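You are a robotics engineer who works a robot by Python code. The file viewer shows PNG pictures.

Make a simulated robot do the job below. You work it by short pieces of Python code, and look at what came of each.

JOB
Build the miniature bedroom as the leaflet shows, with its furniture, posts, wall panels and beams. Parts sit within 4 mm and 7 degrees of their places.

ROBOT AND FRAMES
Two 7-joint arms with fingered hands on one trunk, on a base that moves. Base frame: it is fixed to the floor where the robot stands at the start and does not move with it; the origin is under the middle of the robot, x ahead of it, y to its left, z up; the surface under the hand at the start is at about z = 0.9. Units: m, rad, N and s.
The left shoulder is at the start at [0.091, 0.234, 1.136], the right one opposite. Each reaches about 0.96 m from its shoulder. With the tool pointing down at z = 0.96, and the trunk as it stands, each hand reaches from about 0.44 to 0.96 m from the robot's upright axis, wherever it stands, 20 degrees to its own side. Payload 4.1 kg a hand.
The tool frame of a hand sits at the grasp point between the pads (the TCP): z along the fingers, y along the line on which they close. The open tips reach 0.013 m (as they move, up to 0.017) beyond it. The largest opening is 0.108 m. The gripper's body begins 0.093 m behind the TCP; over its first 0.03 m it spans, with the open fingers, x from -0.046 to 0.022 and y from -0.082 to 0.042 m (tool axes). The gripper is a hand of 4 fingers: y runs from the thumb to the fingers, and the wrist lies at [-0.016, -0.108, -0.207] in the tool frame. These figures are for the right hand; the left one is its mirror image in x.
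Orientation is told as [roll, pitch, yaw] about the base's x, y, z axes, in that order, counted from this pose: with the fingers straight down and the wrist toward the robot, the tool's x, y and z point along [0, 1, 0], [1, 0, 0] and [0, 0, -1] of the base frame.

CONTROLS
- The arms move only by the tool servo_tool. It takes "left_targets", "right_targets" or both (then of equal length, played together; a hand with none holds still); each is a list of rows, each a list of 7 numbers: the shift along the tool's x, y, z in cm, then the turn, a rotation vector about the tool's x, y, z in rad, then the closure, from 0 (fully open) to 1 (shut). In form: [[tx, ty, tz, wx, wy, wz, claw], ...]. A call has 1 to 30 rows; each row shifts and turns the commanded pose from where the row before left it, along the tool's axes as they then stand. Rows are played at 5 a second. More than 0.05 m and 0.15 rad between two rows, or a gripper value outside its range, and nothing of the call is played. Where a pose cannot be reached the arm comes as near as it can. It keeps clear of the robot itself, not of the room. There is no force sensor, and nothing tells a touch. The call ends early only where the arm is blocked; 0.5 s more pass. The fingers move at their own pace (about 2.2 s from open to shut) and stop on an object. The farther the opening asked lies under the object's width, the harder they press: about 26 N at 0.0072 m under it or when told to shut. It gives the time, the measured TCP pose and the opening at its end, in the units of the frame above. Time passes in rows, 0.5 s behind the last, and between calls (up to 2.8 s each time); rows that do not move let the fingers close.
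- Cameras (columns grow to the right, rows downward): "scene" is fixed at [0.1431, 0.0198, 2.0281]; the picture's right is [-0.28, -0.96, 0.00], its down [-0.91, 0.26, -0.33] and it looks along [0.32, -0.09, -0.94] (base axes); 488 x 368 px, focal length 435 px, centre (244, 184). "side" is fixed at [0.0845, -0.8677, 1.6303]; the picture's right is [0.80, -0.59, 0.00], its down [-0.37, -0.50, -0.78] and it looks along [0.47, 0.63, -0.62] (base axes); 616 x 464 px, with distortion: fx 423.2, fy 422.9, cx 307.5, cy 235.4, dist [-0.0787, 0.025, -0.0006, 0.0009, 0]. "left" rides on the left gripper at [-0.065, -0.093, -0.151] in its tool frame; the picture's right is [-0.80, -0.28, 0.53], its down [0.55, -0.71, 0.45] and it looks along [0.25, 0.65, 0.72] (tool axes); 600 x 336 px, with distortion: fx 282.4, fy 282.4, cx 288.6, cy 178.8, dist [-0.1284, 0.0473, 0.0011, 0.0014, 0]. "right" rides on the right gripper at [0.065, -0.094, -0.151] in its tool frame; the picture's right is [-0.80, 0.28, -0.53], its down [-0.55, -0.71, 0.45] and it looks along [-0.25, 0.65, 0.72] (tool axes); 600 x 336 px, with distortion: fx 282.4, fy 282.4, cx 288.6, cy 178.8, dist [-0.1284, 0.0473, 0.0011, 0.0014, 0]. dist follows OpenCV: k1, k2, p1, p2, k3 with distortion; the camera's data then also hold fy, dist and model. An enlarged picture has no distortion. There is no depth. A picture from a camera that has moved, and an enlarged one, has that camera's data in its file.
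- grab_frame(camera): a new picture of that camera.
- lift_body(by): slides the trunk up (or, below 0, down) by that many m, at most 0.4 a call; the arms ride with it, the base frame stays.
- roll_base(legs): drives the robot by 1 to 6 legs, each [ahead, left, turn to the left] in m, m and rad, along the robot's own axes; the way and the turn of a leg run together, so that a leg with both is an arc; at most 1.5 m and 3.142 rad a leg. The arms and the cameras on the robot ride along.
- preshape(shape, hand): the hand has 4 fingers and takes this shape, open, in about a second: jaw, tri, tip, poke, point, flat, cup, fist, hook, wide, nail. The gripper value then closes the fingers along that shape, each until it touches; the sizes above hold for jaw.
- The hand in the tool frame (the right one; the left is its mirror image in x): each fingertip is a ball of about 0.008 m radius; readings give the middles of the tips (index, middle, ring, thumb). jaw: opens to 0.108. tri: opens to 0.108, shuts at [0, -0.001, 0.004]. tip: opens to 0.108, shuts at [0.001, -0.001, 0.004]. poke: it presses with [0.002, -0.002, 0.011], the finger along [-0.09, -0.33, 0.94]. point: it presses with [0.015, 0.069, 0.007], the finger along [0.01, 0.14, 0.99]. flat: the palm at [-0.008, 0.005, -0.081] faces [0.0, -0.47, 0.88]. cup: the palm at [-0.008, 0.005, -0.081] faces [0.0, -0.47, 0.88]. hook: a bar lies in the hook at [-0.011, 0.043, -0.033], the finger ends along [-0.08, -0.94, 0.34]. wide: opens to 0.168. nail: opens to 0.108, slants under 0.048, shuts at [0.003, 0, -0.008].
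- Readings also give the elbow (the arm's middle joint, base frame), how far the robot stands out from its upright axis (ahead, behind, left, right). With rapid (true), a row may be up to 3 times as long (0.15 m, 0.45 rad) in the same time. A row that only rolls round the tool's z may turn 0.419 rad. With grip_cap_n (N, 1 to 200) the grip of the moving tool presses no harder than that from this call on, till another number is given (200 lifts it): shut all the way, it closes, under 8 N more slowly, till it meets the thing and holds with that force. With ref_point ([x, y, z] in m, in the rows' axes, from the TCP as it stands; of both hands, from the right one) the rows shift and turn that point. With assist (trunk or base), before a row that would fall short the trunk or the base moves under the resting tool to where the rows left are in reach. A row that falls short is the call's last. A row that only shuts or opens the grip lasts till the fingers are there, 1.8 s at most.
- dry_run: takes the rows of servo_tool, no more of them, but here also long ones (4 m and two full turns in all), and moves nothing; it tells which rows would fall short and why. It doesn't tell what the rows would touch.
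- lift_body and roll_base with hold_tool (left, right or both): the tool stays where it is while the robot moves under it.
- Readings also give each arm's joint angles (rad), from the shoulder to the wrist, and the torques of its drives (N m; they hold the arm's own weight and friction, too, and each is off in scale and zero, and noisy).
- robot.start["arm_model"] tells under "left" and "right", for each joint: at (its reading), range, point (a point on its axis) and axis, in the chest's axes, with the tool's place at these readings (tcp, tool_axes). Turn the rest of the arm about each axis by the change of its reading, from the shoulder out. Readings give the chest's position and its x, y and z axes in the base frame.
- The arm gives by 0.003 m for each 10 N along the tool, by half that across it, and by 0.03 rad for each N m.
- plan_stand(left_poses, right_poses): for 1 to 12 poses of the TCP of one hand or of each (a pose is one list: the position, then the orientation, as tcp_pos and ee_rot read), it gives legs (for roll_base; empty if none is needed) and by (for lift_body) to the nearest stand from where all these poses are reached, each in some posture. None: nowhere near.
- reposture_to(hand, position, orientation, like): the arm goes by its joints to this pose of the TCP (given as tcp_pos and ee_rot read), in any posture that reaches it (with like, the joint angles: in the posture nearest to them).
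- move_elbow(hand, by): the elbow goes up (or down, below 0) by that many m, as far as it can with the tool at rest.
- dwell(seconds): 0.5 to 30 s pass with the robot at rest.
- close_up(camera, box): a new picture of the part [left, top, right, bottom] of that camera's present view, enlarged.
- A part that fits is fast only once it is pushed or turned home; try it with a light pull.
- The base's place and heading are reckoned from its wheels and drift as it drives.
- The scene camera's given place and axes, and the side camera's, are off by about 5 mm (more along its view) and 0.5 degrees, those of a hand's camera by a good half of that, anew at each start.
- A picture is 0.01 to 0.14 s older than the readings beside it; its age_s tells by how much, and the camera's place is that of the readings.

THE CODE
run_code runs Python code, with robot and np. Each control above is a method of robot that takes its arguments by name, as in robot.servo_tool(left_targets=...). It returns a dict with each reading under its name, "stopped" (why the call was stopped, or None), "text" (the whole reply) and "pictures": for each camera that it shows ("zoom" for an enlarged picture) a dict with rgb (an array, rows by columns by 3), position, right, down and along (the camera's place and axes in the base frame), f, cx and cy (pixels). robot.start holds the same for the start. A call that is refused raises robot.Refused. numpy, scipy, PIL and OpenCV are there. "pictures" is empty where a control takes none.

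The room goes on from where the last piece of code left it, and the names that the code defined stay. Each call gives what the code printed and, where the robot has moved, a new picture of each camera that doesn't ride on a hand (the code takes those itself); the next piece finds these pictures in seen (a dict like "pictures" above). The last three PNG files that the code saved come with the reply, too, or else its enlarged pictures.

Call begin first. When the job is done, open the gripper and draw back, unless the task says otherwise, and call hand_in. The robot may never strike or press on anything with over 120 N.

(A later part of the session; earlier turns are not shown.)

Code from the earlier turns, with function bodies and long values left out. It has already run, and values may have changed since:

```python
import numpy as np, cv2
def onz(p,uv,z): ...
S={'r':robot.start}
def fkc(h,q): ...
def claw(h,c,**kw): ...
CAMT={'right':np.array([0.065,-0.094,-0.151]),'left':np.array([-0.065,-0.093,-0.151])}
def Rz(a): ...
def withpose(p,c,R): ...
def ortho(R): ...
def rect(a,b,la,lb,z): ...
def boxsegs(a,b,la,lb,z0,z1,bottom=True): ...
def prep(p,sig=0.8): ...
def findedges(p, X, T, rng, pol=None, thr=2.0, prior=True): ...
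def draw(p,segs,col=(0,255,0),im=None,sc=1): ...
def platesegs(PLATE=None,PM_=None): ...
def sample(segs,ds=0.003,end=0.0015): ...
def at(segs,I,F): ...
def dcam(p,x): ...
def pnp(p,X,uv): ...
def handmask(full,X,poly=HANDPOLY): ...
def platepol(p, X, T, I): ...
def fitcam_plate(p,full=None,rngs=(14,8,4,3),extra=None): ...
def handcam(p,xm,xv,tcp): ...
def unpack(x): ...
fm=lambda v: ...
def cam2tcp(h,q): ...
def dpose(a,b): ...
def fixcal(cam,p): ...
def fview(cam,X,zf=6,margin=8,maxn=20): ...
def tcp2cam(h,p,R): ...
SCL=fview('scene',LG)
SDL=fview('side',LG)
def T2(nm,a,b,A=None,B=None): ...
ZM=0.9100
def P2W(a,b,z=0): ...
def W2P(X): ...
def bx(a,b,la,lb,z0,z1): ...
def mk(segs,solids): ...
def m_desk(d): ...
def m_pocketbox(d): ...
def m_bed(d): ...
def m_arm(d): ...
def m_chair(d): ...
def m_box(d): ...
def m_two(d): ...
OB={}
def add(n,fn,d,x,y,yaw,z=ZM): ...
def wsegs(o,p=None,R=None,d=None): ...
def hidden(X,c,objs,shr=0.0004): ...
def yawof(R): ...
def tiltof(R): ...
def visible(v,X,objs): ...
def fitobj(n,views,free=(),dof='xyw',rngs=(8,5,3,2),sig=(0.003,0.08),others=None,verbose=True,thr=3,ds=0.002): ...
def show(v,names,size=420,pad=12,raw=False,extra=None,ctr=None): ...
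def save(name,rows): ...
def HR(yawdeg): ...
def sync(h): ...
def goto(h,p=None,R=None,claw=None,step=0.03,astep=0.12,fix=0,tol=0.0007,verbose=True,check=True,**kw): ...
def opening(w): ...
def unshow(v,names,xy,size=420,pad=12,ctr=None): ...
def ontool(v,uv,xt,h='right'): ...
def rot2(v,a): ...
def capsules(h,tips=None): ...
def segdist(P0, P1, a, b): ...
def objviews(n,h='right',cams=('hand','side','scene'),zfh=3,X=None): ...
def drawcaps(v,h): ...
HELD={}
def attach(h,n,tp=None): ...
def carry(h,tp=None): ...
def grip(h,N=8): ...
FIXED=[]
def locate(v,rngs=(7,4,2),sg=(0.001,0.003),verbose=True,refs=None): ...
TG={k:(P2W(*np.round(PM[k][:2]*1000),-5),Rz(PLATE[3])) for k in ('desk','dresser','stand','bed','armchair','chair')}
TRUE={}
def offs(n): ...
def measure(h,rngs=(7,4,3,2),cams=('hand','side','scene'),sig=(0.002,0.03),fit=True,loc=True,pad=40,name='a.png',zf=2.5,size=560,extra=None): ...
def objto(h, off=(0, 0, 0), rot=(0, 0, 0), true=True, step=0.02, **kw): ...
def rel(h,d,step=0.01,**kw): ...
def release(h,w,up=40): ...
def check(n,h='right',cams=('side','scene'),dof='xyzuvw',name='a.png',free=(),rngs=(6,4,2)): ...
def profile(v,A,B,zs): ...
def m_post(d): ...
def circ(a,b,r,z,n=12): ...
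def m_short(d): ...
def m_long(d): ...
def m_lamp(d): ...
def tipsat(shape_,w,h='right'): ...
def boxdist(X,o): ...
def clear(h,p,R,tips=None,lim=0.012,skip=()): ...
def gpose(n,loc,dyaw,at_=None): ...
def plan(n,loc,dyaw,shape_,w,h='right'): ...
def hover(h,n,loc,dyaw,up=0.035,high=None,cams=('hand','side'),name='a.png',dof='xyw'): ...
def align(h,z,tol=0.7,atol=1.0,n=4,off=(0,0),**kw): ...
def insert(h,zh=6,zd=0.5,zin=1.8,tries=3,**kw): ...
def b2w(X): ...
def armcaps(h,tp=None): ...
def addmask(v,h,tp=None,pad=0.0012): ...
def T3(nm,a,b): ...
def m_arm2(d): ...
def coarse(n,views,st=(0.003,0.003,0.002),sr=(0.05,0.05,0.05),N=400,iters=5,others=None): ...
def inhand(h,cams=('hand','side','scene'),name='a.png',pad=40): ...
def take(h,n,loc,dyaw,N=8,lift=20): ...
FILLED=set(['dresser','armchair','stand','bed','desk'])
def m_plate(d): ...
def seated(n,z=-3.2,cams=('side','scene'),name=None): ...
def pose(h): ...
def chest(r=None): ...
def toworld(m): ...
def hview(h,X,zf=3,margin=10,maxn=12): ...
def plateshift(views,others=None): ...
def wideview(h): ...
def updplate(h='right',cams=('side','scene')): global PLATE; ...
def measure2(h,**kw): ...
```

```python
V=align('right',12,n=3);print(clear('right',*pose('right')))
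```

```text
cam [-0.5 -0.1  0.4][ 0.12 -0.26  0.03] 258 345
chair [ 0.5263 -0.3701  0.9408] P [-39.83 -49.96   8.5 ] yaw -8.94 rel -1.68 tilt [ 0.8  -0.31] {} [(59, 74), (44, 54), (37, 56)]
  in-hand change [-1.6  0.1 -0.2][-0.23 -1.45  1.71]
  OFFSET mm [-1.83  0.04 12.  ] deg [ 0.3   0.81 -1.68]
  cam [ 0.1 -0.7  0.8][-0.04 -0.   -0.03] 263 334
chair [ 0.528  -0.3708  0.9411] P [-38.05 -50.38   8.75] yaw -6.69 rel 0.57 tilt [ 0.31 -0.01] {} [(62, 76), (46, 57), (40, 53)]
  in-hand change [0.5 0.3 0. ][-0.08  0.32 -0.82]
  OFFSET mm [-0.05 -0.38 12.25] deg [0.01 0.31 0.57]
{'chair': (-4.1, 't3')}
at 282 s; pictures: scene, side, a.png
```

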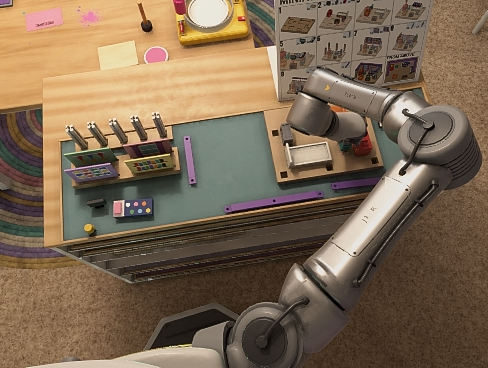

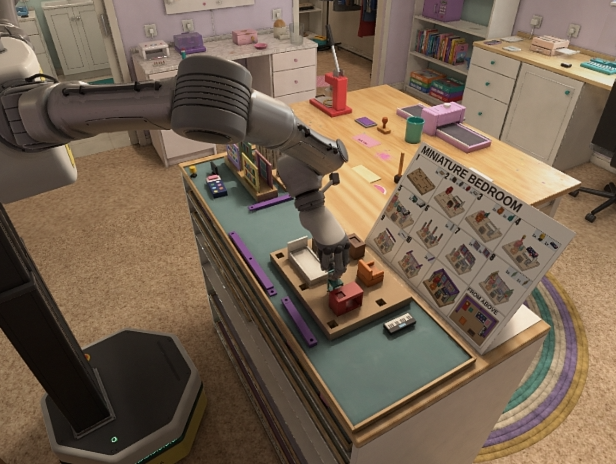

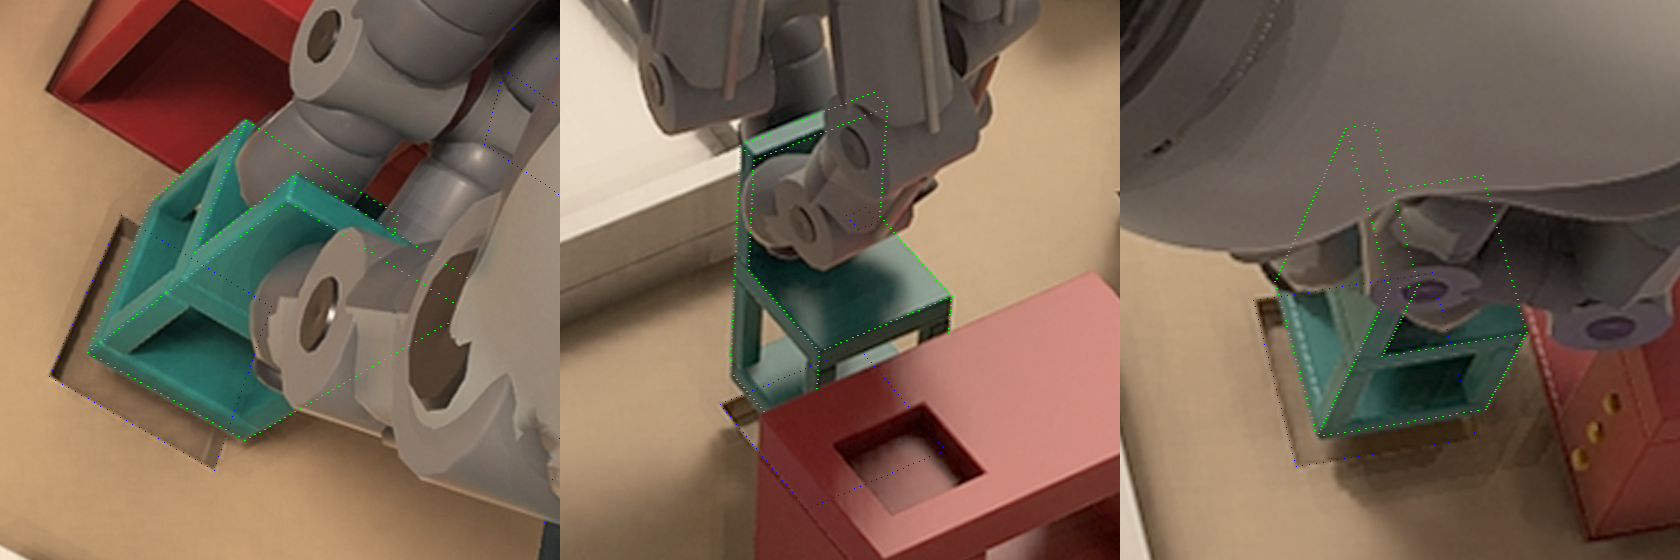

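```python
insert('right',atol=1.5);print(clear('right',*pose('right')))
```

```text
cam [-0.4  0.5  1.5][-0.31  0.02 -0.02] 201 294
chair [ 0.5283 -0.3691  0.9336] P [-37.95 -48.65   1.3 ] yaw -6.5 rel 0.76 tilt [-0.3  -0.51] {} [(60, 73), (13, 54), (36, 49)]
  in-hand change [-0.3  0.3  1.6][ 0.86  0.05 -0.67]
  OFFSET mm [0.05 1.35 4.8 ] deg [ 0.51 -0.3   0.76]
  cam [-0.1 -0.8  1.5][ 0.14 -0.3   0.04] 252 339
chair [ 0.5282 -0.3712  0.9343] P [-37.83 -50.77   1.97] yaw -7.56 rel -0.3 tilt [-1.79 -1.05] {} [(42, 68), (28, 46), (30, 46)]
  in-hand change [ 0.5 -0.2  0.8][0.62 1.45 0.79]
  OFFSET mm [ 0.17 -0.77  5.47] deg [ 1.05 -1.79 -0.28]
  cam [ 0.6 -1.8 -0.4][-0.02  0.17  0.02] 228 326
chair [ 0.5273 -0.3697  0.9357] P [-38.91 -49.43   3.38] yaw -7.52 rel -0.26 tilt [-0.03 -2.17] {} [(37, 65), (39, 51), (41, 55)]
  in-hand change [ 0.2 -0.9 -1. ][ 2.4   0.61 -0.22]
  OFFSET mm [-0.91  0.57  6.88] deg [ 2.17 -0.03 -0.26]
  cam [ 0.1 -1.1  1.8][ 0.05  0.01 -0.11] 242 321
chair [ 0.5282 -0.3709  0.9335] P [-37.82 -50.51   1.15] yaw -7.06 rel 0.19 tilt [-0.52 -0.46] {} [(39, 62), (36, 50), (32, 54)]
  in-hand change [ 0.1 -0.3  0.9][0.61 0.45 0.13]
  OFFSET mm [ 0.18 -0.51  4.65] deg [ 0.45 -0.52  0.2 ]
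  cam [-1.  -0.1  0.7][ 0.17  0.03 -0.03] 205 297
chair [ 0.5287 -0.3704  0.9295] P [-37.47 -49.92  -2.81] yaw -8.36 rel -1.1 tilt [0.47 0.04] {} [(27, 38), (26, 29), (22, 29)]
  in-hand change [-0.4 -0.1  0.4][-0.13 -0.54  0.77]
  OFFSET mm [0.53 0.08 0.69] deg [-0.04  0.47 -1.1 ]
IN
{'desk': (10.6, 'i2'), 'chair': (-6.9, 'i3')}
at 286 s; pictures: scene, side, a.png
```

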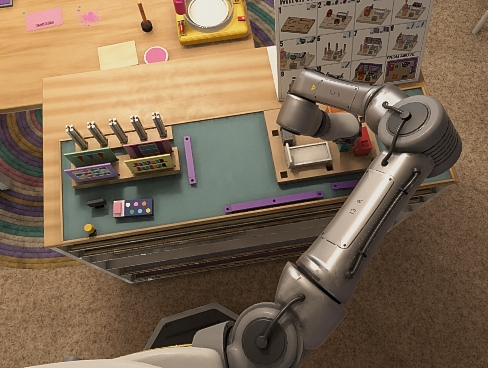

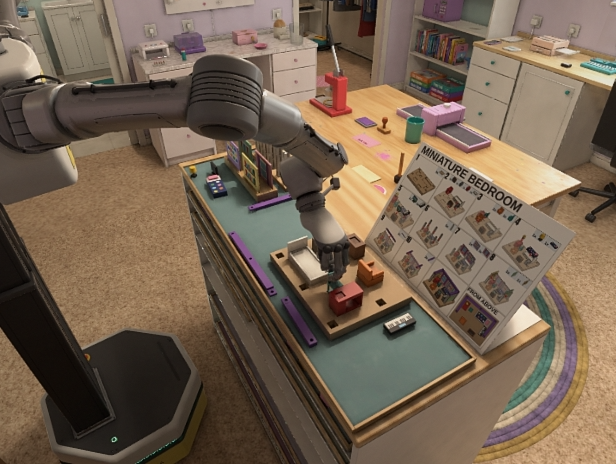

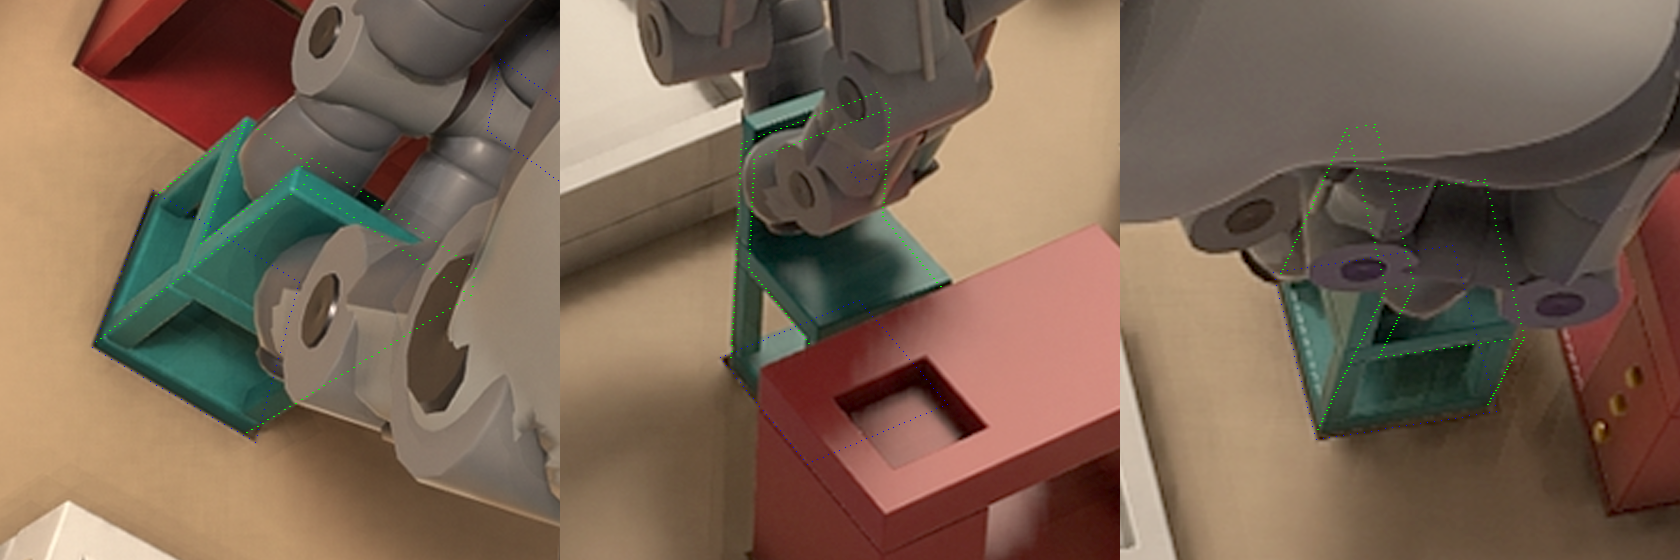

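```python
release('right',17,60)
goto('right',[0.52,-0.12,1.08],HR(-60))
V=objviews('chair',cams=('side','scene'));coarse('chair',V,st=(0.001,0.001,0.002),sr=(0.02,0.02,0.03));fitobj('chair',V,dof='xyzuvw',free=['h','H'],rngs=(4,3,2));print(offs('chair'))
save('a.png',[[show(v,'chair',520,30) for v in V]+[show(v,'chair',520,30,raw=True) for v in V[:1]]])
```

```text
open 0.0145
right [ 0.5217 -0.1192  1.0798] yaw -60.1 err [ 1.7  0.8 -0.2][-0.16  0.04 -0.06] w 0.0145 q [ 1.79  1.29 -1.94  2.16 -1.97  1.48 -0.83]
  coarse [-0.6  0.5 -0.1][-0.41 -0.67  0.49]
chair [ 0.5283 -0.3704  0.9288] P [-37.81 -49.98  -3.49] yaw -7.25 rel 0.01 tilt [0.51 1.97] {'h': np.float64(27.0), 'H': np.float64(51.4)} [(82, 92), (0, 0)]
(array([0.1933, 0.0236, 0.0145]), array([-1.9663,  0.5096,  0.0139]))
at 293 s; pictures: scene, side, a.png
```

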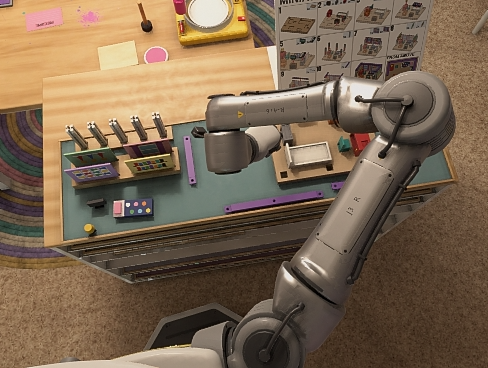

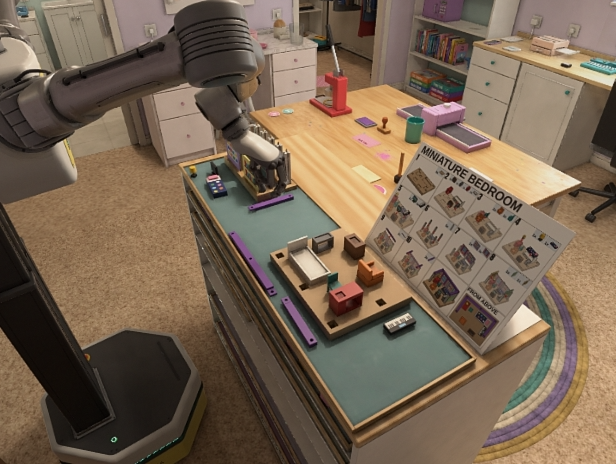

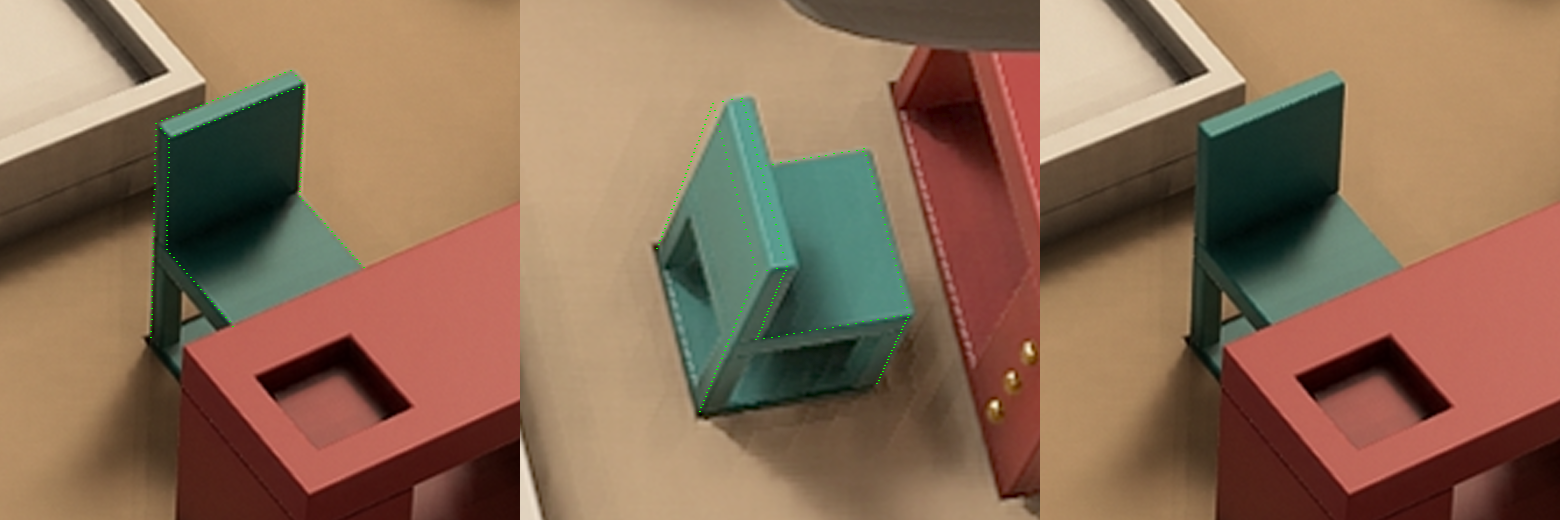

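```python
for v in V: v['mask']=None
fitobj('chair',V,dof='xyzuvw',free=['h','H'],rngs=(6,4,3,2));print(offs('chair'));FIXED.append('chair');FILLED.add('chair')
def armcaps(h,tp=None):
    p,R=tp or pose(h);c,C=chest();_,_,pts,_=fkc(h,np.array(S['r'][h+'_joint angles']));pts=c+pts@C.T
    sx=1 if h=='right' else -1
    return [(pts[1],pts[3],0.048),(pts[3],pts[4],0.055),(pts[4],pts[5],0.038),(p+R@(CAMT[h]*1.05),p+R@np.array([0.01*sx,-0.06,-0.15]),0.014)]
def ontop(n,base,loc): o=OB[base];TG[n]=(o['p']+o['R']@np.array(loc)/1000,o['R'].copy())
ontop('lamp','desk',(-17,-2,47.2-3.5))
plan('lamp',(0,0,30.5),-127.4,'tri',38)
goto('right',[0.50,0.1,1.10],HR(-98));claw('right',opening(36))
V=hover('right','lamp',(0,0,30.5),-127.4,up=0.035,high=1.09,cams=('hand','side','scene'))
```

```text
chair [ 0.5283 -0.3704  0.9295] P [-37.82 -49.97  -2.86] yaw -7.58 rel -0.32 tilt [-0.5   0.56] {'h': np.float64(27.2), 'H': np.float64(52.0)} [(80, 93), (120, 131)]
(array([0.1838, 0.0256, 0.6415]), array([-0.5579, -0.5023, -0.3205]))
pick  [0.5022 0.3353 0.9405] -98.0 {'lamp': (6.8, 't3')}
place [ 0.5054 -0.4139  1.0033] -133.9 {}
right [0.4984 0.1009 1.0998] yaw -98.4 err [-1.6  0.9 -0.2][ 0.01  0.06 -0.45] w 0.0145 q [ 1.84  0.65 -1.82  1.81 -1.33  1.72 -0.03]
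right [0.5025 0.3348 1.0898] yaw -98.3 err [ 0.3 -0.5 -0.2][-0.07 -0.11 -0.3 ] w 0.032 q [ 1.92  0.07 -1.78  1.18 -1.13  1.79 -0.09]
right [0.5013 0.3358 0.9755] yaw -98.3 err [-0.9  0.5  0. ][-0.06  0.01 -0.3 ] w 0.032 q [ 1.69 -0.04 -1.8   1.06 -1.32  1.74 -0.07]
lamp [0.5018 0.3347 0.91  ] P [-153.22  646.14  -22.31] yaw 31.73 rel 38.99 tilt [0. 0.] {} [(17, 24), (63, 100), (0, 1)]
  moved [-0.4 -0.6  0. ]
at 306 s; pictures: scene, side, a.png
```

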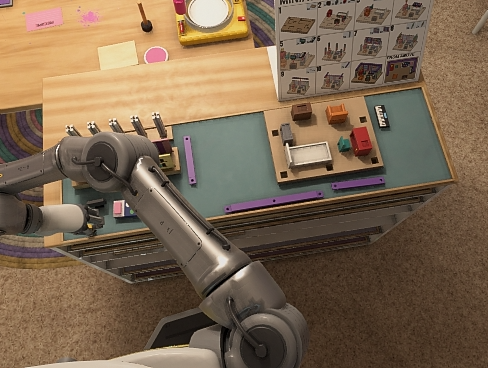

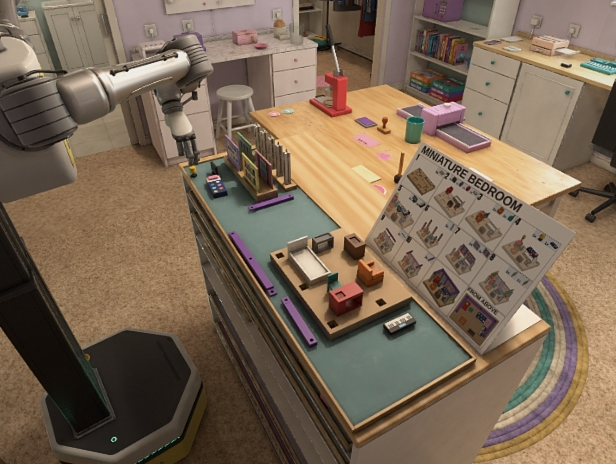

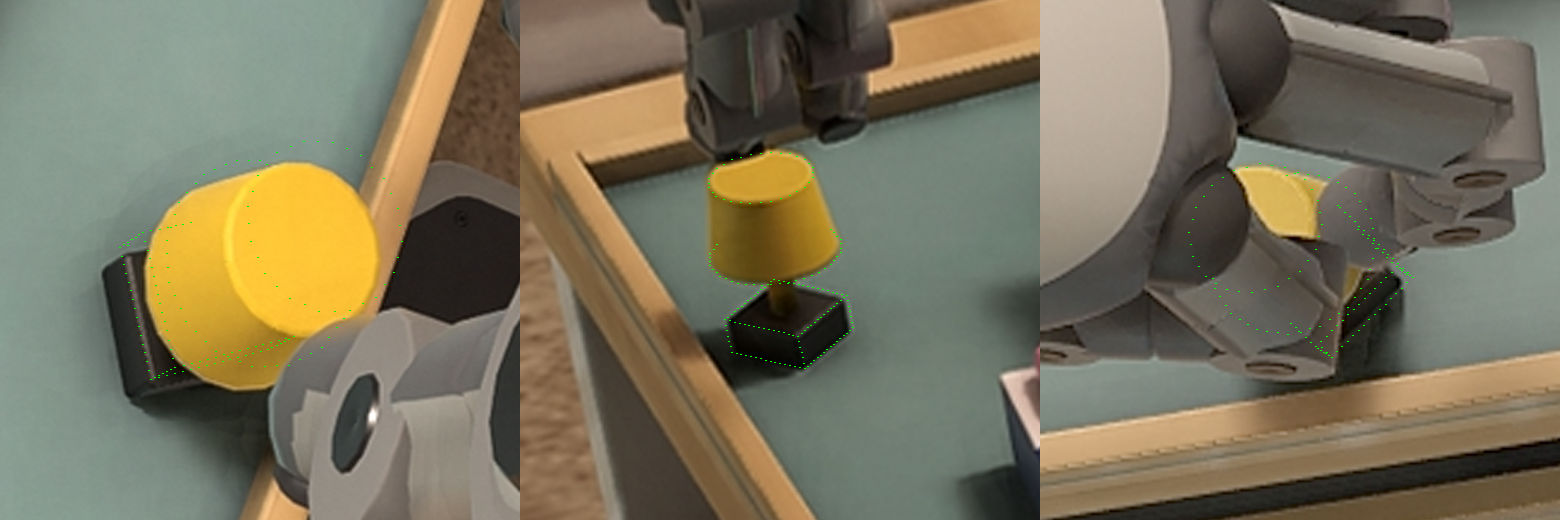

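```python
def m_lamp(d):
    so=[bx(0,0,d['l'],d['l'],0,d['fh']),bx(0,0,4,4,0,d['z0'])]
    for f in (0.0,0.33,0.66):
        z0=d['z0']+(d['h']-d['z0'])*f;z1=z0+(d['h']-d['z0'])*0.34;r=d['r0']+(d['r1']-d['r0'])*(f+0.2)
        for a in (0.2,0.5,0.785,1.07,1.37): so.append(bx(0,0,2*r*np.cos(a)+0.6,2*r*np.sin(a)+0.6,z0-0.8*(f>0),z1))
    return mk([boxsegs(0,0,d['l'],d['l'],0,d['fh']),circ(0,0,d['r1'],d['h'],12),circ(0,0,d['r0'],d['z0'],12)],so)
OB['lamp']['fn']=m_lamp
def apparent(h,n,v,dof='xy'):
    o=OB[n];p0=o['p'].copy();coarse(n,[v],st=(0.003,0.003,0),sr=(0,0,0));fitobj(n,[v],dof=dof,rngs=(4,3,2));print('  apparent shift',((o['p']-p0)*1000).round(1))
fitobj('lamp',[SCL,SDL,V[1]],['l','fh','r1','r0','z0','h'],rngs=(3,2,2),others=[OB[k] for k in ('matt','tv')])
ims=[show(v,'lamp',400,20) for v in (SCL,V[1])]
apparent('right','lamp',V[0]);fitobj('lamp',[V[0]],['fh','r1','r0','z0'],rngs=(3,2,2))
save('b.png',[ims+[show(V[0],'lamp',400,20)]])
claw('right',opening(38))
take('right','lamp',(0,0,30.5),-98-yawof(OB['lamp']['R']),N=6,lift=15)
V=inhand('right')
```

```text
lamp [0.5021 0.3352 0.91  ] P [-152.94  646.69  -22.31] yaw 31.06 rel 38.32 tilt [0. 0.] {'l': np.float64(15.9), 'fh': np.float64(6.0), 'r1': np.float64(9.7), 'r0': np.float64(12.1), 'z0': np.float64(18.7), 'h': np.float64(34.6)} [(65, 75), (71, 97), (72, 89)]
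  coarse [0.3 1.5 0. ][-0.  0.  0.]
lamp [0.5027 0.3374 0.91  ] P [-152.7   648.89  -22.31] yaw 31.06 rel 38.32 tilt [0. 0.] {} [(25, 36)]
  apparent shift [0.5 2.2 0. ]
lamp [0.5033 0.3379 0.91  ] P [-152.12  649.5   -22.31] yaw 30.46 rel 37.72 tilt [0. 0.] {'fh': np.float64(7.8), 'r1': np.float64(9.2), 'r0': np.float64(12.2), 'z0': np.float64(18.0)} [(46, 59)]
right [0.5048 0.3373 0.9409] yaw -98.4 err [ 1.5 -0.6  0.4][ 0.06 -0.01 -0.39] w 0.0346 q [ 1.58 -0.08 -1.76  0.98 -1.45  1.76 -0.09]
grip w 0.0107 [[9.7, 12.1, 4.7], [-10.0, 16.1, 3.5], [-26.8, -5.8, -70.3], [0.5, -15.0, 2.6]]
lifted w 0.0121
  coarse [-0.9 -1.4 -2.7][ 2.29 -2.71 -1.7 ]
lamp [0.5034 0.338  0.9238] P [-152.03  649.62   -8.47] yaw 27.1 rel 34.36 tilt [-2.86 -2.87] {} [(24, 36), (23, 39), (0, 0)]
  rel [-0.745  -0.1535 32.653 ]
at 313 s; pictures: scene, side, b.png, a.png
```

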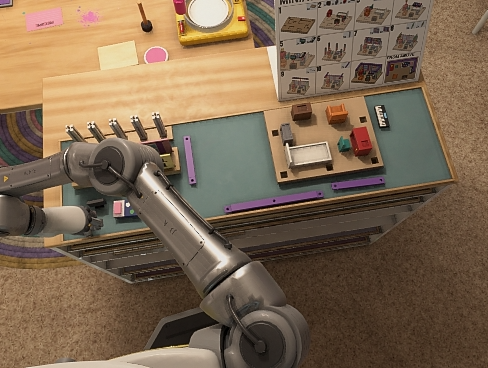

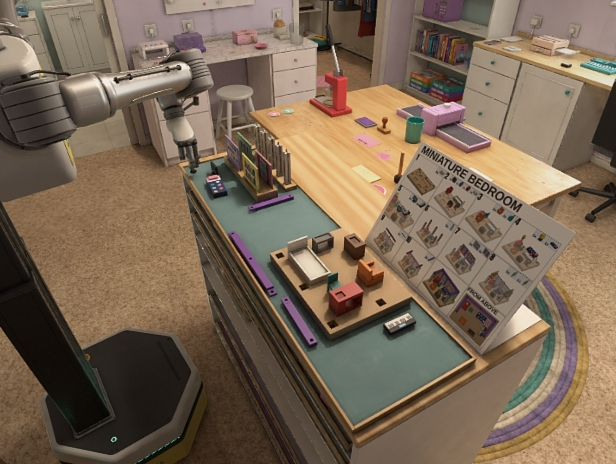

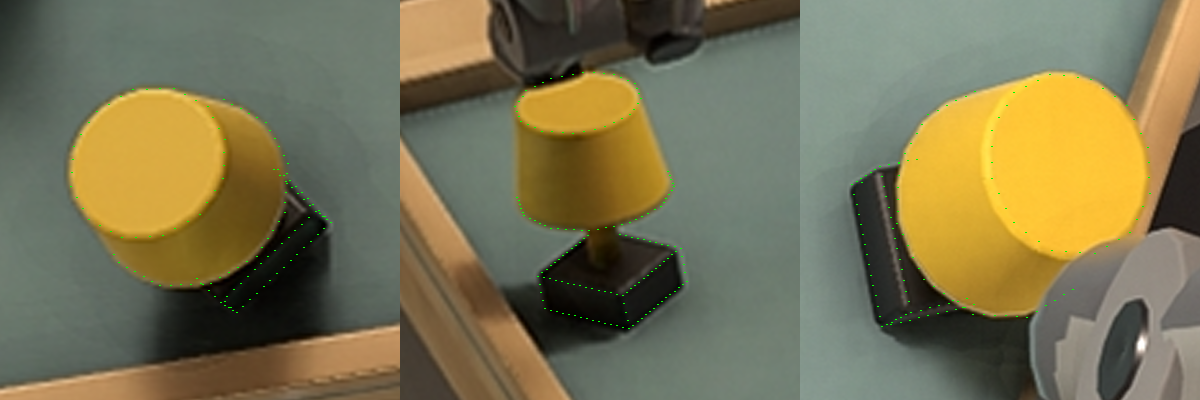

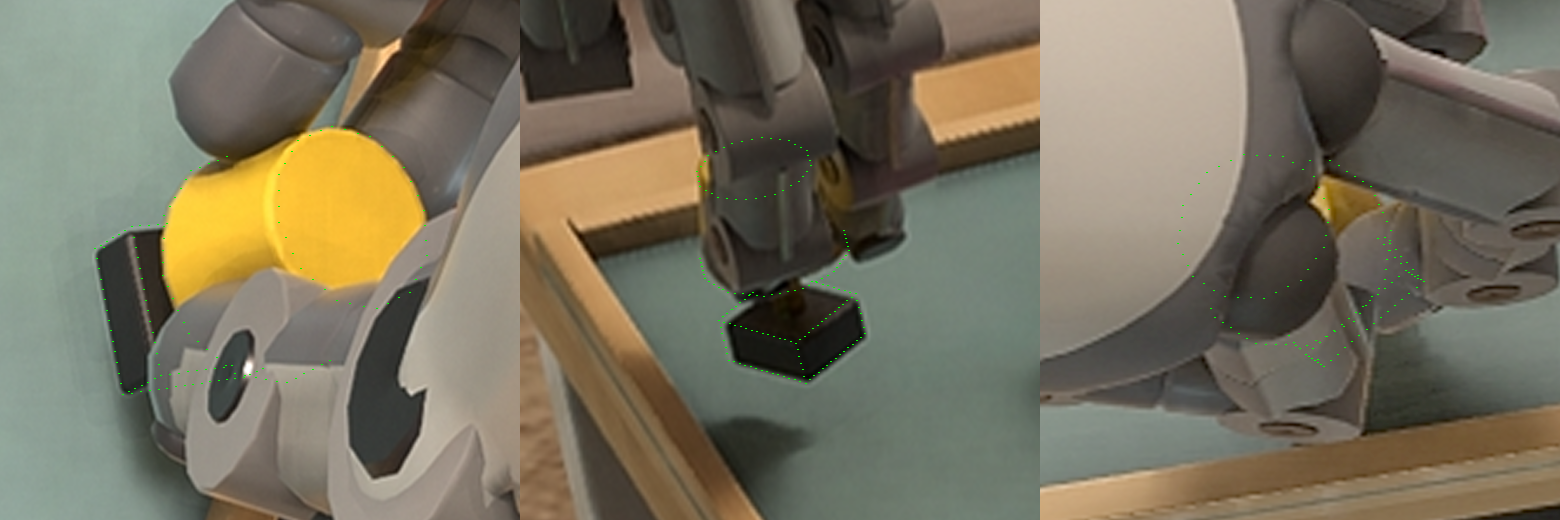

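```python
_sample=sample
DS=[1.0]
def sample(segs,ds=0.003,end=0.0015): return _sample(segs,ds*DS[0],end*DS[0])
DS[0]=0.5
OB['lamp']['d'].update(fh=7,r1=9.4,r0=12.1,z0=18.4)
TG['lamp']=(TG['lamp'][0],TG['lamp'][1]@Rz(np.pi/2))
rel('right',(0,0,60),step=0.02)
goto('right',[0.50,0.30,1.09])
goto('right',[0.50,0.0,1.09],HR(-70))
objto('right',(0,0,60),true=False,step=0.03)
objto('right',(0,0,14),true=False)
V=measure2('right',extra=wsegs(OB['desk']))
```

```text
right [0.5007 0.3003 1.0878] yaw -98.3 err [ 0.7  0.3 -2.2][ 0.21 -0.15 -0.28] w 0.0124 q [ 1.87  0.15 -1.75  1.31 -1.2   1.78 -0.04]
right [ 0.4968 -0.0012  1.0935] yaw -70.3 err [-3.2 -1.2  3.5][-0.12  0.32 -0.26] w 0.0124 q [ 1.88  0.92 -1.93  2.12 -1.69  1.58 -0.42]
right [ 0.507  -0.4108  1.0653] yaw -41.8 err [ 1.2  0.4 -0.1][0.02 0.29 0.09] w 0.0124 q [ 1.77  1.9  -2.17  1.82 -2.12  0.82 -1.86]
right [ 0.5061 -0.4132  1.0214] yaw -42.1 err [ 0.3 -2.   2. ][-0.01  0.24 -0.2 ] w 0.0119 q [ 1.66  1.81 -2.19  1.8  -2.23  0.73 -1.69]
  cam [ 0.3 -1.4  0.7][-0.1  -0.21  0.02] 857 1111
  in-hand change [0. 0. 0.][ 0. -0.  0.]
  OFFSET mm [ 2.4  -2.18 15.71] deg [-0.09  0.13 -0.01]
  coarse [ 0.1 -0.7  0.6][-2.66  0.01  0.72]
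  cam [ 0.3 -1.4  0.7][-0.09 -0.21  0.02] 858 1111
lamp [ 0.5074 -0.4177  0.9892] P [-52.64 -99.49  56.88] yaw 83.35 rel 90.61 tilt [-0.19  2.89] {} [(44, 71), (94, 129), (0, 0)]
  in-hand change [-0.1 -0.2 -0. ][-0.06 -0.17  0.87]
  OFFSET mm [ 2.43 -3.44 16.38] deg [-2.89 -0.19 -0.16]
at 324 s; pictures: scene, side, a.png
```

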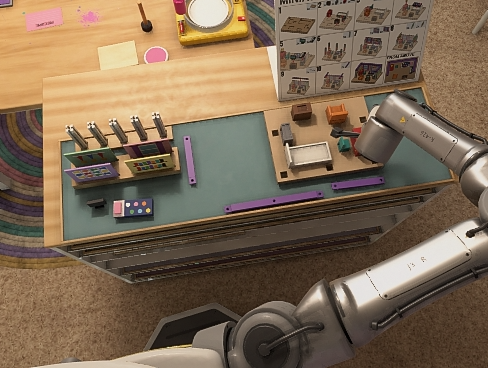

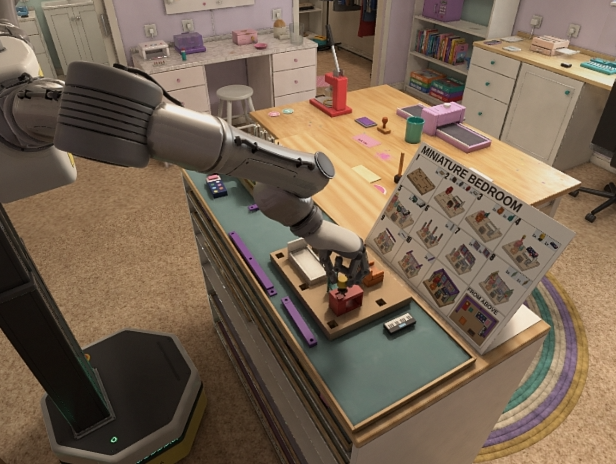

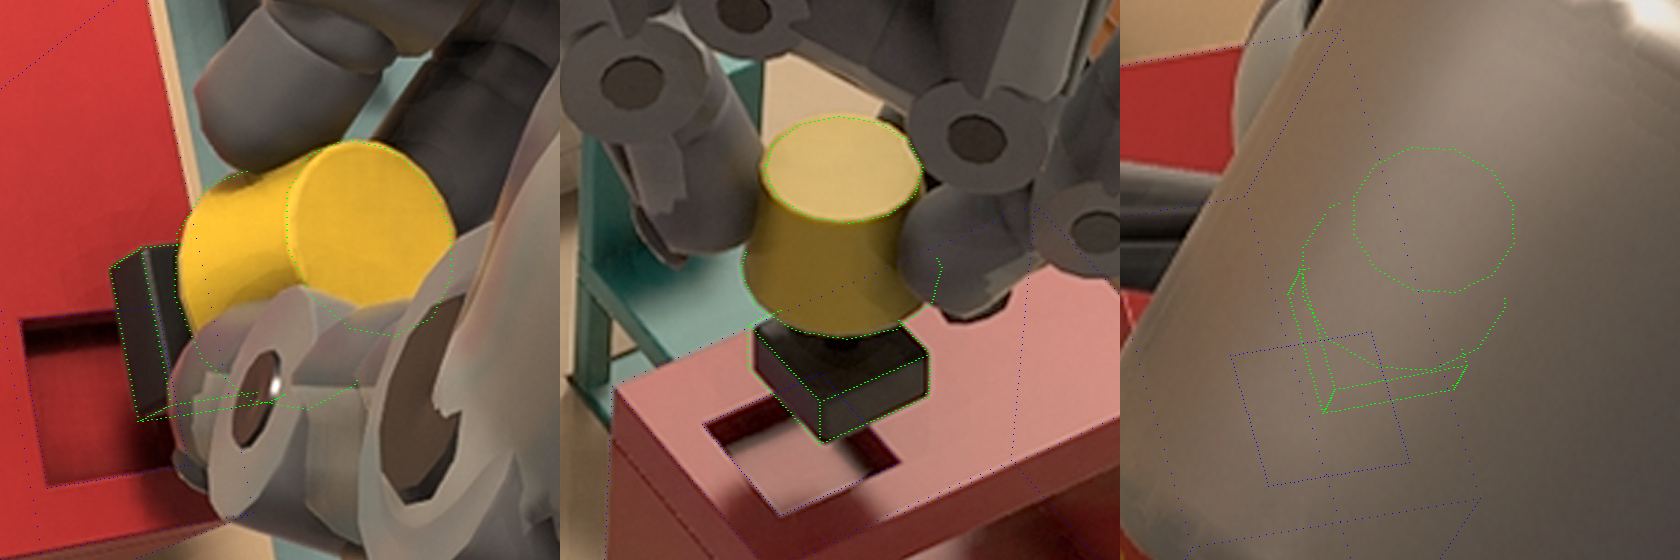

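```python
insert('right',atol=2,extra=wsegs(OB['desk']),cams=('hand','side'))
```

```text
cam [0.6 0.1 0.6][ 0.01 -0.03 -0.02] 807 1082
lamp [ 0.5056 -0.4131  0.9771] P [-54.97 -95.24  44.82] yaw 84.38 rel 91.64 tilt [-0.29 -0.16] {} [(37, 79), (82, 107)]
  in-hand change [-0.1  0.1  0.1][ 0.12  0.04 -1.02]
  OFFSET mm [0.11 0.82 4.32] deg [ 0.16 -0.29  0.86]
  cam [0.9 0.6 1.2][ 0.1  -0.05  0.05] 808 1084
lamp [ 0.5051 -0.4126  0.9785] P [-55.53 -94.78  46.18] yaw 84.26 rel 91.52 tilt [ 0.73 -1.07] {} [(51, 83), (74, 114)]
  in-hand change [ 0.1 -0.1  0. ][ 0.86  0.44 -0.42]
  OFFSET mm [-0.46  1.27  5.68] deg [1.08 0.72 0.75]
  cam [ 1.4 -0.1  1.7][-0.   -0.01  0.04] 802 1071
lamp [ 0.5053 -0.4137  0.9789] P [-55.17 -95.86  46.61] yaw 82.84 rel 90.1 tilt [ 0.16 -0.06] {} [(59, 78), (75, 115)]
  in-hand change [ 0.1 -0.2 -0.1][0.38 0.16 0.54]
  OFFSET mm [-0.09  0.19  6.11] deg [ 0.06  0.16 -0.67]
  cam [ 0.5 -1.5 -0.1][-0.   -0.05  0.02] 799 1067
lamp [ 0.5053 -0.414   0.9739] P [-55.13 -96.1   41.55] yaw 83.19 rel 90.45 tilt [-0.69 -0.21] {} [(39, 51), (38, 56)]
  in-hand change [ 0.3 -0.1 -0.4][-0.66  0.67  0.22]
  OFFSET mm [-0.06 -0.05  1.05] deg [ 0.21 -0.69 -0.33]
IN
at 327 s; pictures: scene, side, a.png
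```

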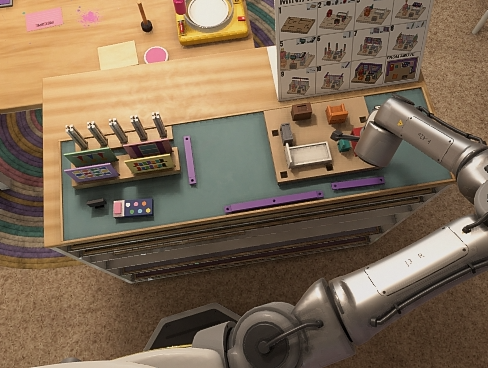

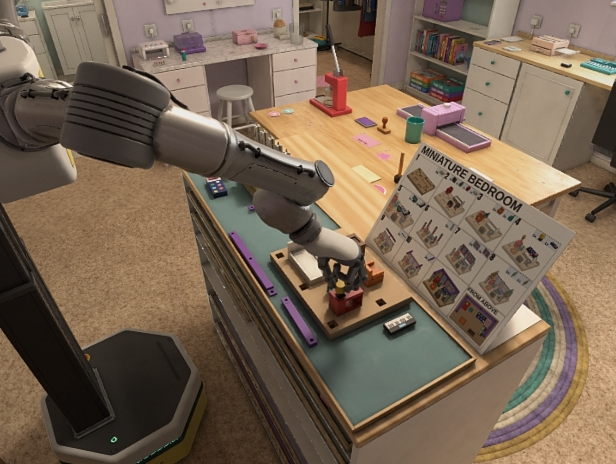

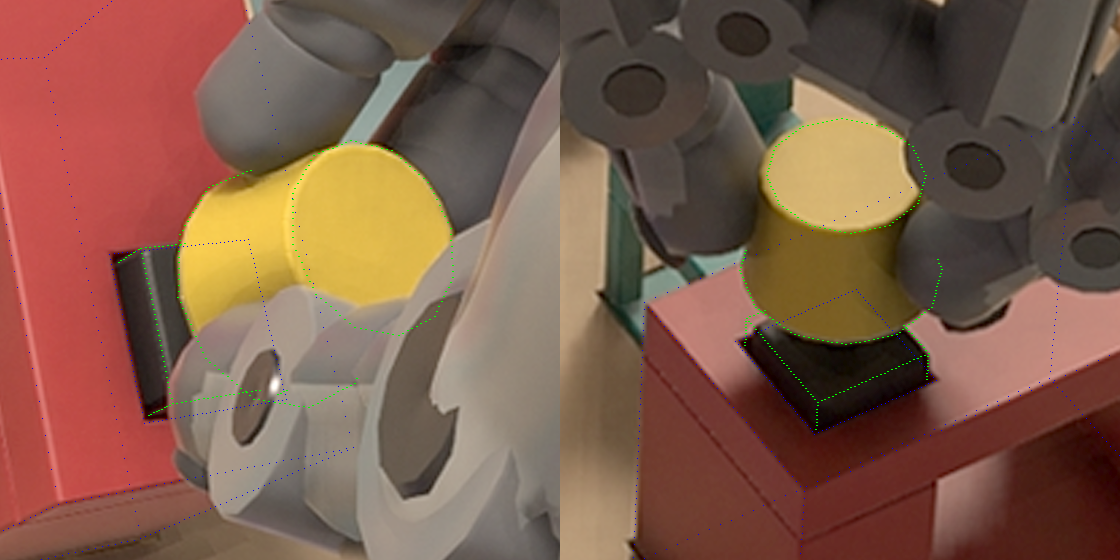

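```python
rel('right',(0,0,-1.0),step=0.001)
release('right',38,50)
goto('right',[0.50,-0.1,1.08],HR(-30))
V=check('lamp',name='b.png');FIXED.append('lamp');DS[0]=1.0
claw('right',opening(58))
ontop('matt','bed',(0,0.2,22.1-5))
plan('matt',(0,0,17),0,'tri',58)
V=hover('right','matt',(0,0,17),0,up=0.05,high=1.07,cams=('hand','side','scene'),dof='xy')
```

```text
open 0.0389
right [ 0.5039 -0.1002  1.0798] yaw -30.1 err [ 3.9 -0.2 -0.2][-0.33 -0.01 -0.1 ] w 0.0389 q [ 1.75  1.43 -1.9   2.34 -2.19  1.29 -1.2 ]
lamp [ 0.5047 -0.4143  0.9741] P [-55.72 -96.47  41.77] yaw 82.22 rel 89.48 tilt [ 0.06 -1.04] {} [(108, 122), (0, 0)]
  OFFSET mm [-0.64 -0.41  1.27] deg [ 1.04  0.07 -1.3 ]
pick  [0.5268 0.217  0.927 ] -12.4 {'matt': (5.0, 't3'), 'mat': (4.5, 'i3')}
place [ 0.5307 -0.2681  0.9632] -7.1 {'bed': (3.7, 't3')}
right [0.525  0.216  1.0678] yaw -12.6 err [-1.9 -1.1 -2.2][ 0.04  0.17 -0.13] w 0.056 q [ 1.79  0.56 -1.67  2.02 -2.05  1.46 -1.01]
right [0.5276 0.218  0.977 ] yaw -12.6 err [ 0.8  0.9 -0. ][ 0.04  0.17 -0.13] w 0.056 q [ 1.65  0.46 -1.76  1.95 -2.22  1.42 -0.94]
matt [0.5276 0.2177 0.91  ] P [-112.82  533.38  -22.31] yaw -12.43 rel -5.17 tilt [0. 0.] {} [(78, 142), (148, 193), (25, 86)]
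  moved [0.8 0.7 0. ]
at 341 s; pictures: scene, side, b.png, a.png
```

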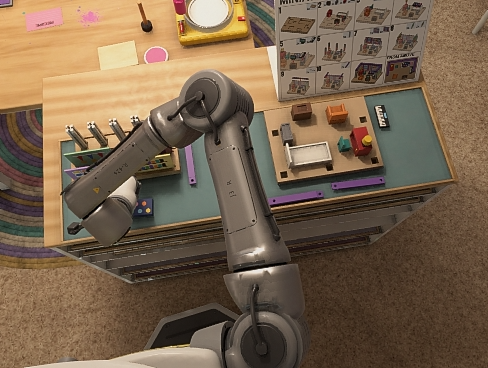

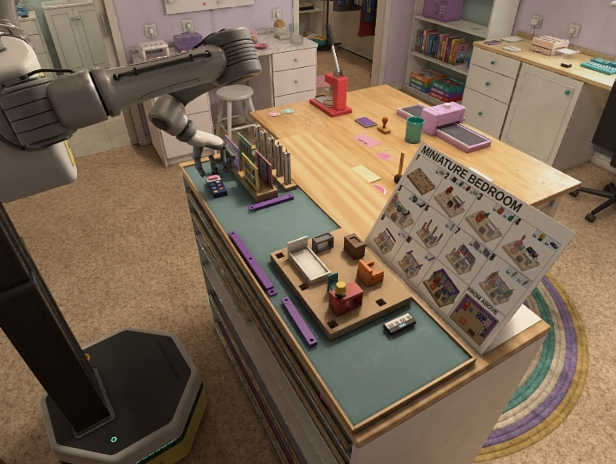

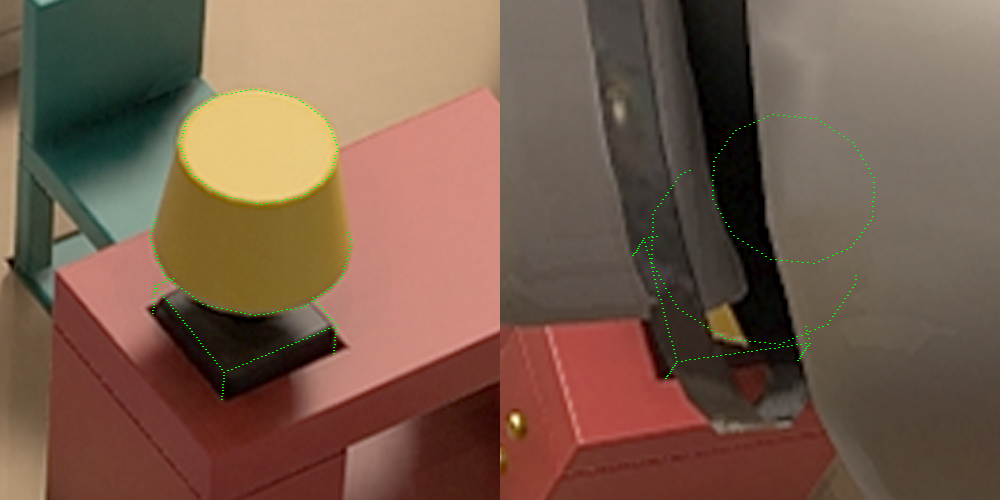

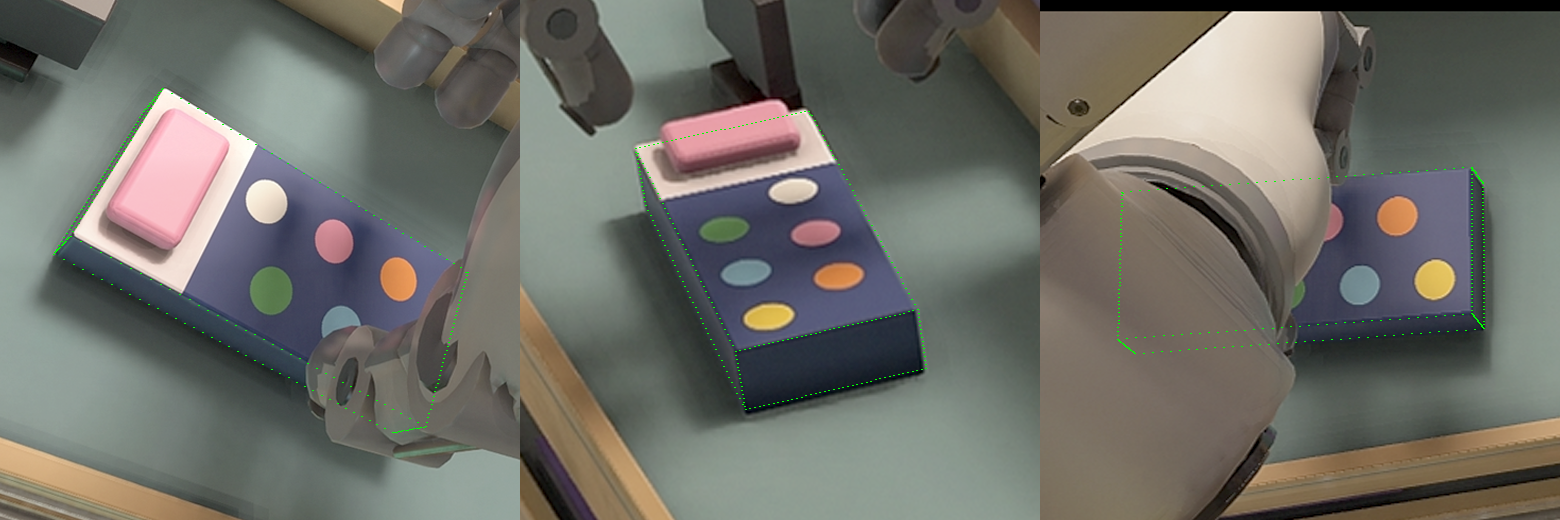

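```python
o=OB['matt'];o['d'].update(lb=103,h=16.5)
fitobj('matt',[SCL,V[1]],['la','lb','h'],rngs=(4,3,2,2),others=[])
L=(onz(SCL,[(707,609),(756,605),(804,602),(731,650),(779,647),(828,643),(687,630)],ZM+o['d']['h']/1000)-o['p'])@o['R']*1000;print(L)
DOTS=L[:6,:2].copy()
def m_matt(d):
    s=[boxsegs(0,0,d['la'],d['lb'],0,d['h']),np.array([[[-d['la']/2,d['sy'],d['h']],[d['la']/2,d['sy'],d['h']]]])]+[circ(a+d['da'],b+d['db'],d['r'],d['h'],8) for a,b in DOTS]
    return mk(s,[bx(0,0,d['la'],d['lb'],0,d['h']),bx(0,38,32,20,0,d['h']+5)])
o['fn']=m_matt;o['d'].update(sy=L[6,1],r=5.8,da=0,db=0)
fitobj('matt',[SCL,V[1]],['la','lb','h','sy','r','da','db'],rngs=(3,2,2),others=[])
ims=[show(v,'matt',520,20) for v in (SCL,V[1])];apparent('right','matt',V[0]);save('b.png',[ims+[show(V[0],'matt',520,20)]])
take('right','matt',(0,0,16),0,N=8,lift=15)
V=inhand('right')
```

```text
matt [0.5272 0.2174 0.91  ] P [-113.17  533.01  -22.31] yaw -12.52 rel -5.26 tilt [0. 0.] {'la': np.float64(43.8), 'lb': np.float64(101.8), 'h': np.float64(17.3)} [(150, 203), (164, 196)]
[[  8.8759  13.4574  17.2893]
 [  9.1455  -8.2821  17.2893]
 [  8.983  -29.5955  17.2893]
 [-10.8341   2.5407  17.2893]
 [-11.0004 -18.6458  17.2893]
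 [-10.7395 -40.2836  17.2893]
 [ -0.2037  22.1539  17.2893]]
matt [0.5272 0.2174 0.91  ] P [-113.19  532.98  -22.31] yaw -12.5 rel -5.24 tilt [0. 0.] {'la': np.float64(43.8), 'lb': np.float64(101.8), 'h': np.float64(17.4), 'sy': np.float64(22.4), 'r': np.float64(6.1), 'da': np.float64(0.0), 'db': np.float64(0.2)} [(264, 318), (276, 309)]
  coarse [ 2.2 -2.1  0. ][ 0. -0. -0.]
matt [0.5303 0.2154 0.91  ] P [-109.91  531.4   -22.31] yaw -12.5 rel -5.24 tilt [-0. -0.] {} [(31, 47)]
  apparent shift [ 3. -2.  0.]
right [0.5309 0.2149 0.9261] yaw -12.6 err [ 0.6 -0.5  0.1][ 0.04  0.17 -0.07] w 0.056 q [ 1.57  0.42 -1.82  1.88 -2.31  1.39 -0.91]
grip w 0.041 [[10.0, 26.7, 3.3], [-8.7, 26.9, 3.7], [-27.3, -4.7, -69.5], [-1.5, -29.5, 3.0]]
lifted w 0.0408
  coarse [ 0.5  2.2 -0.6][0.52 0.62 0.76]
matt [0.53   0.2177 0.9252] P [-110.46  533.64   -7.09] yaw -11.74 rel -4.48 tilt [ 0.68 -0.34] {} [(144, 175), (182, 199), (44, 45)]
  rel [ 2.5586 -1.596  16.6855]
at 346 s; pictures: scene, side, b.png, a.png
```

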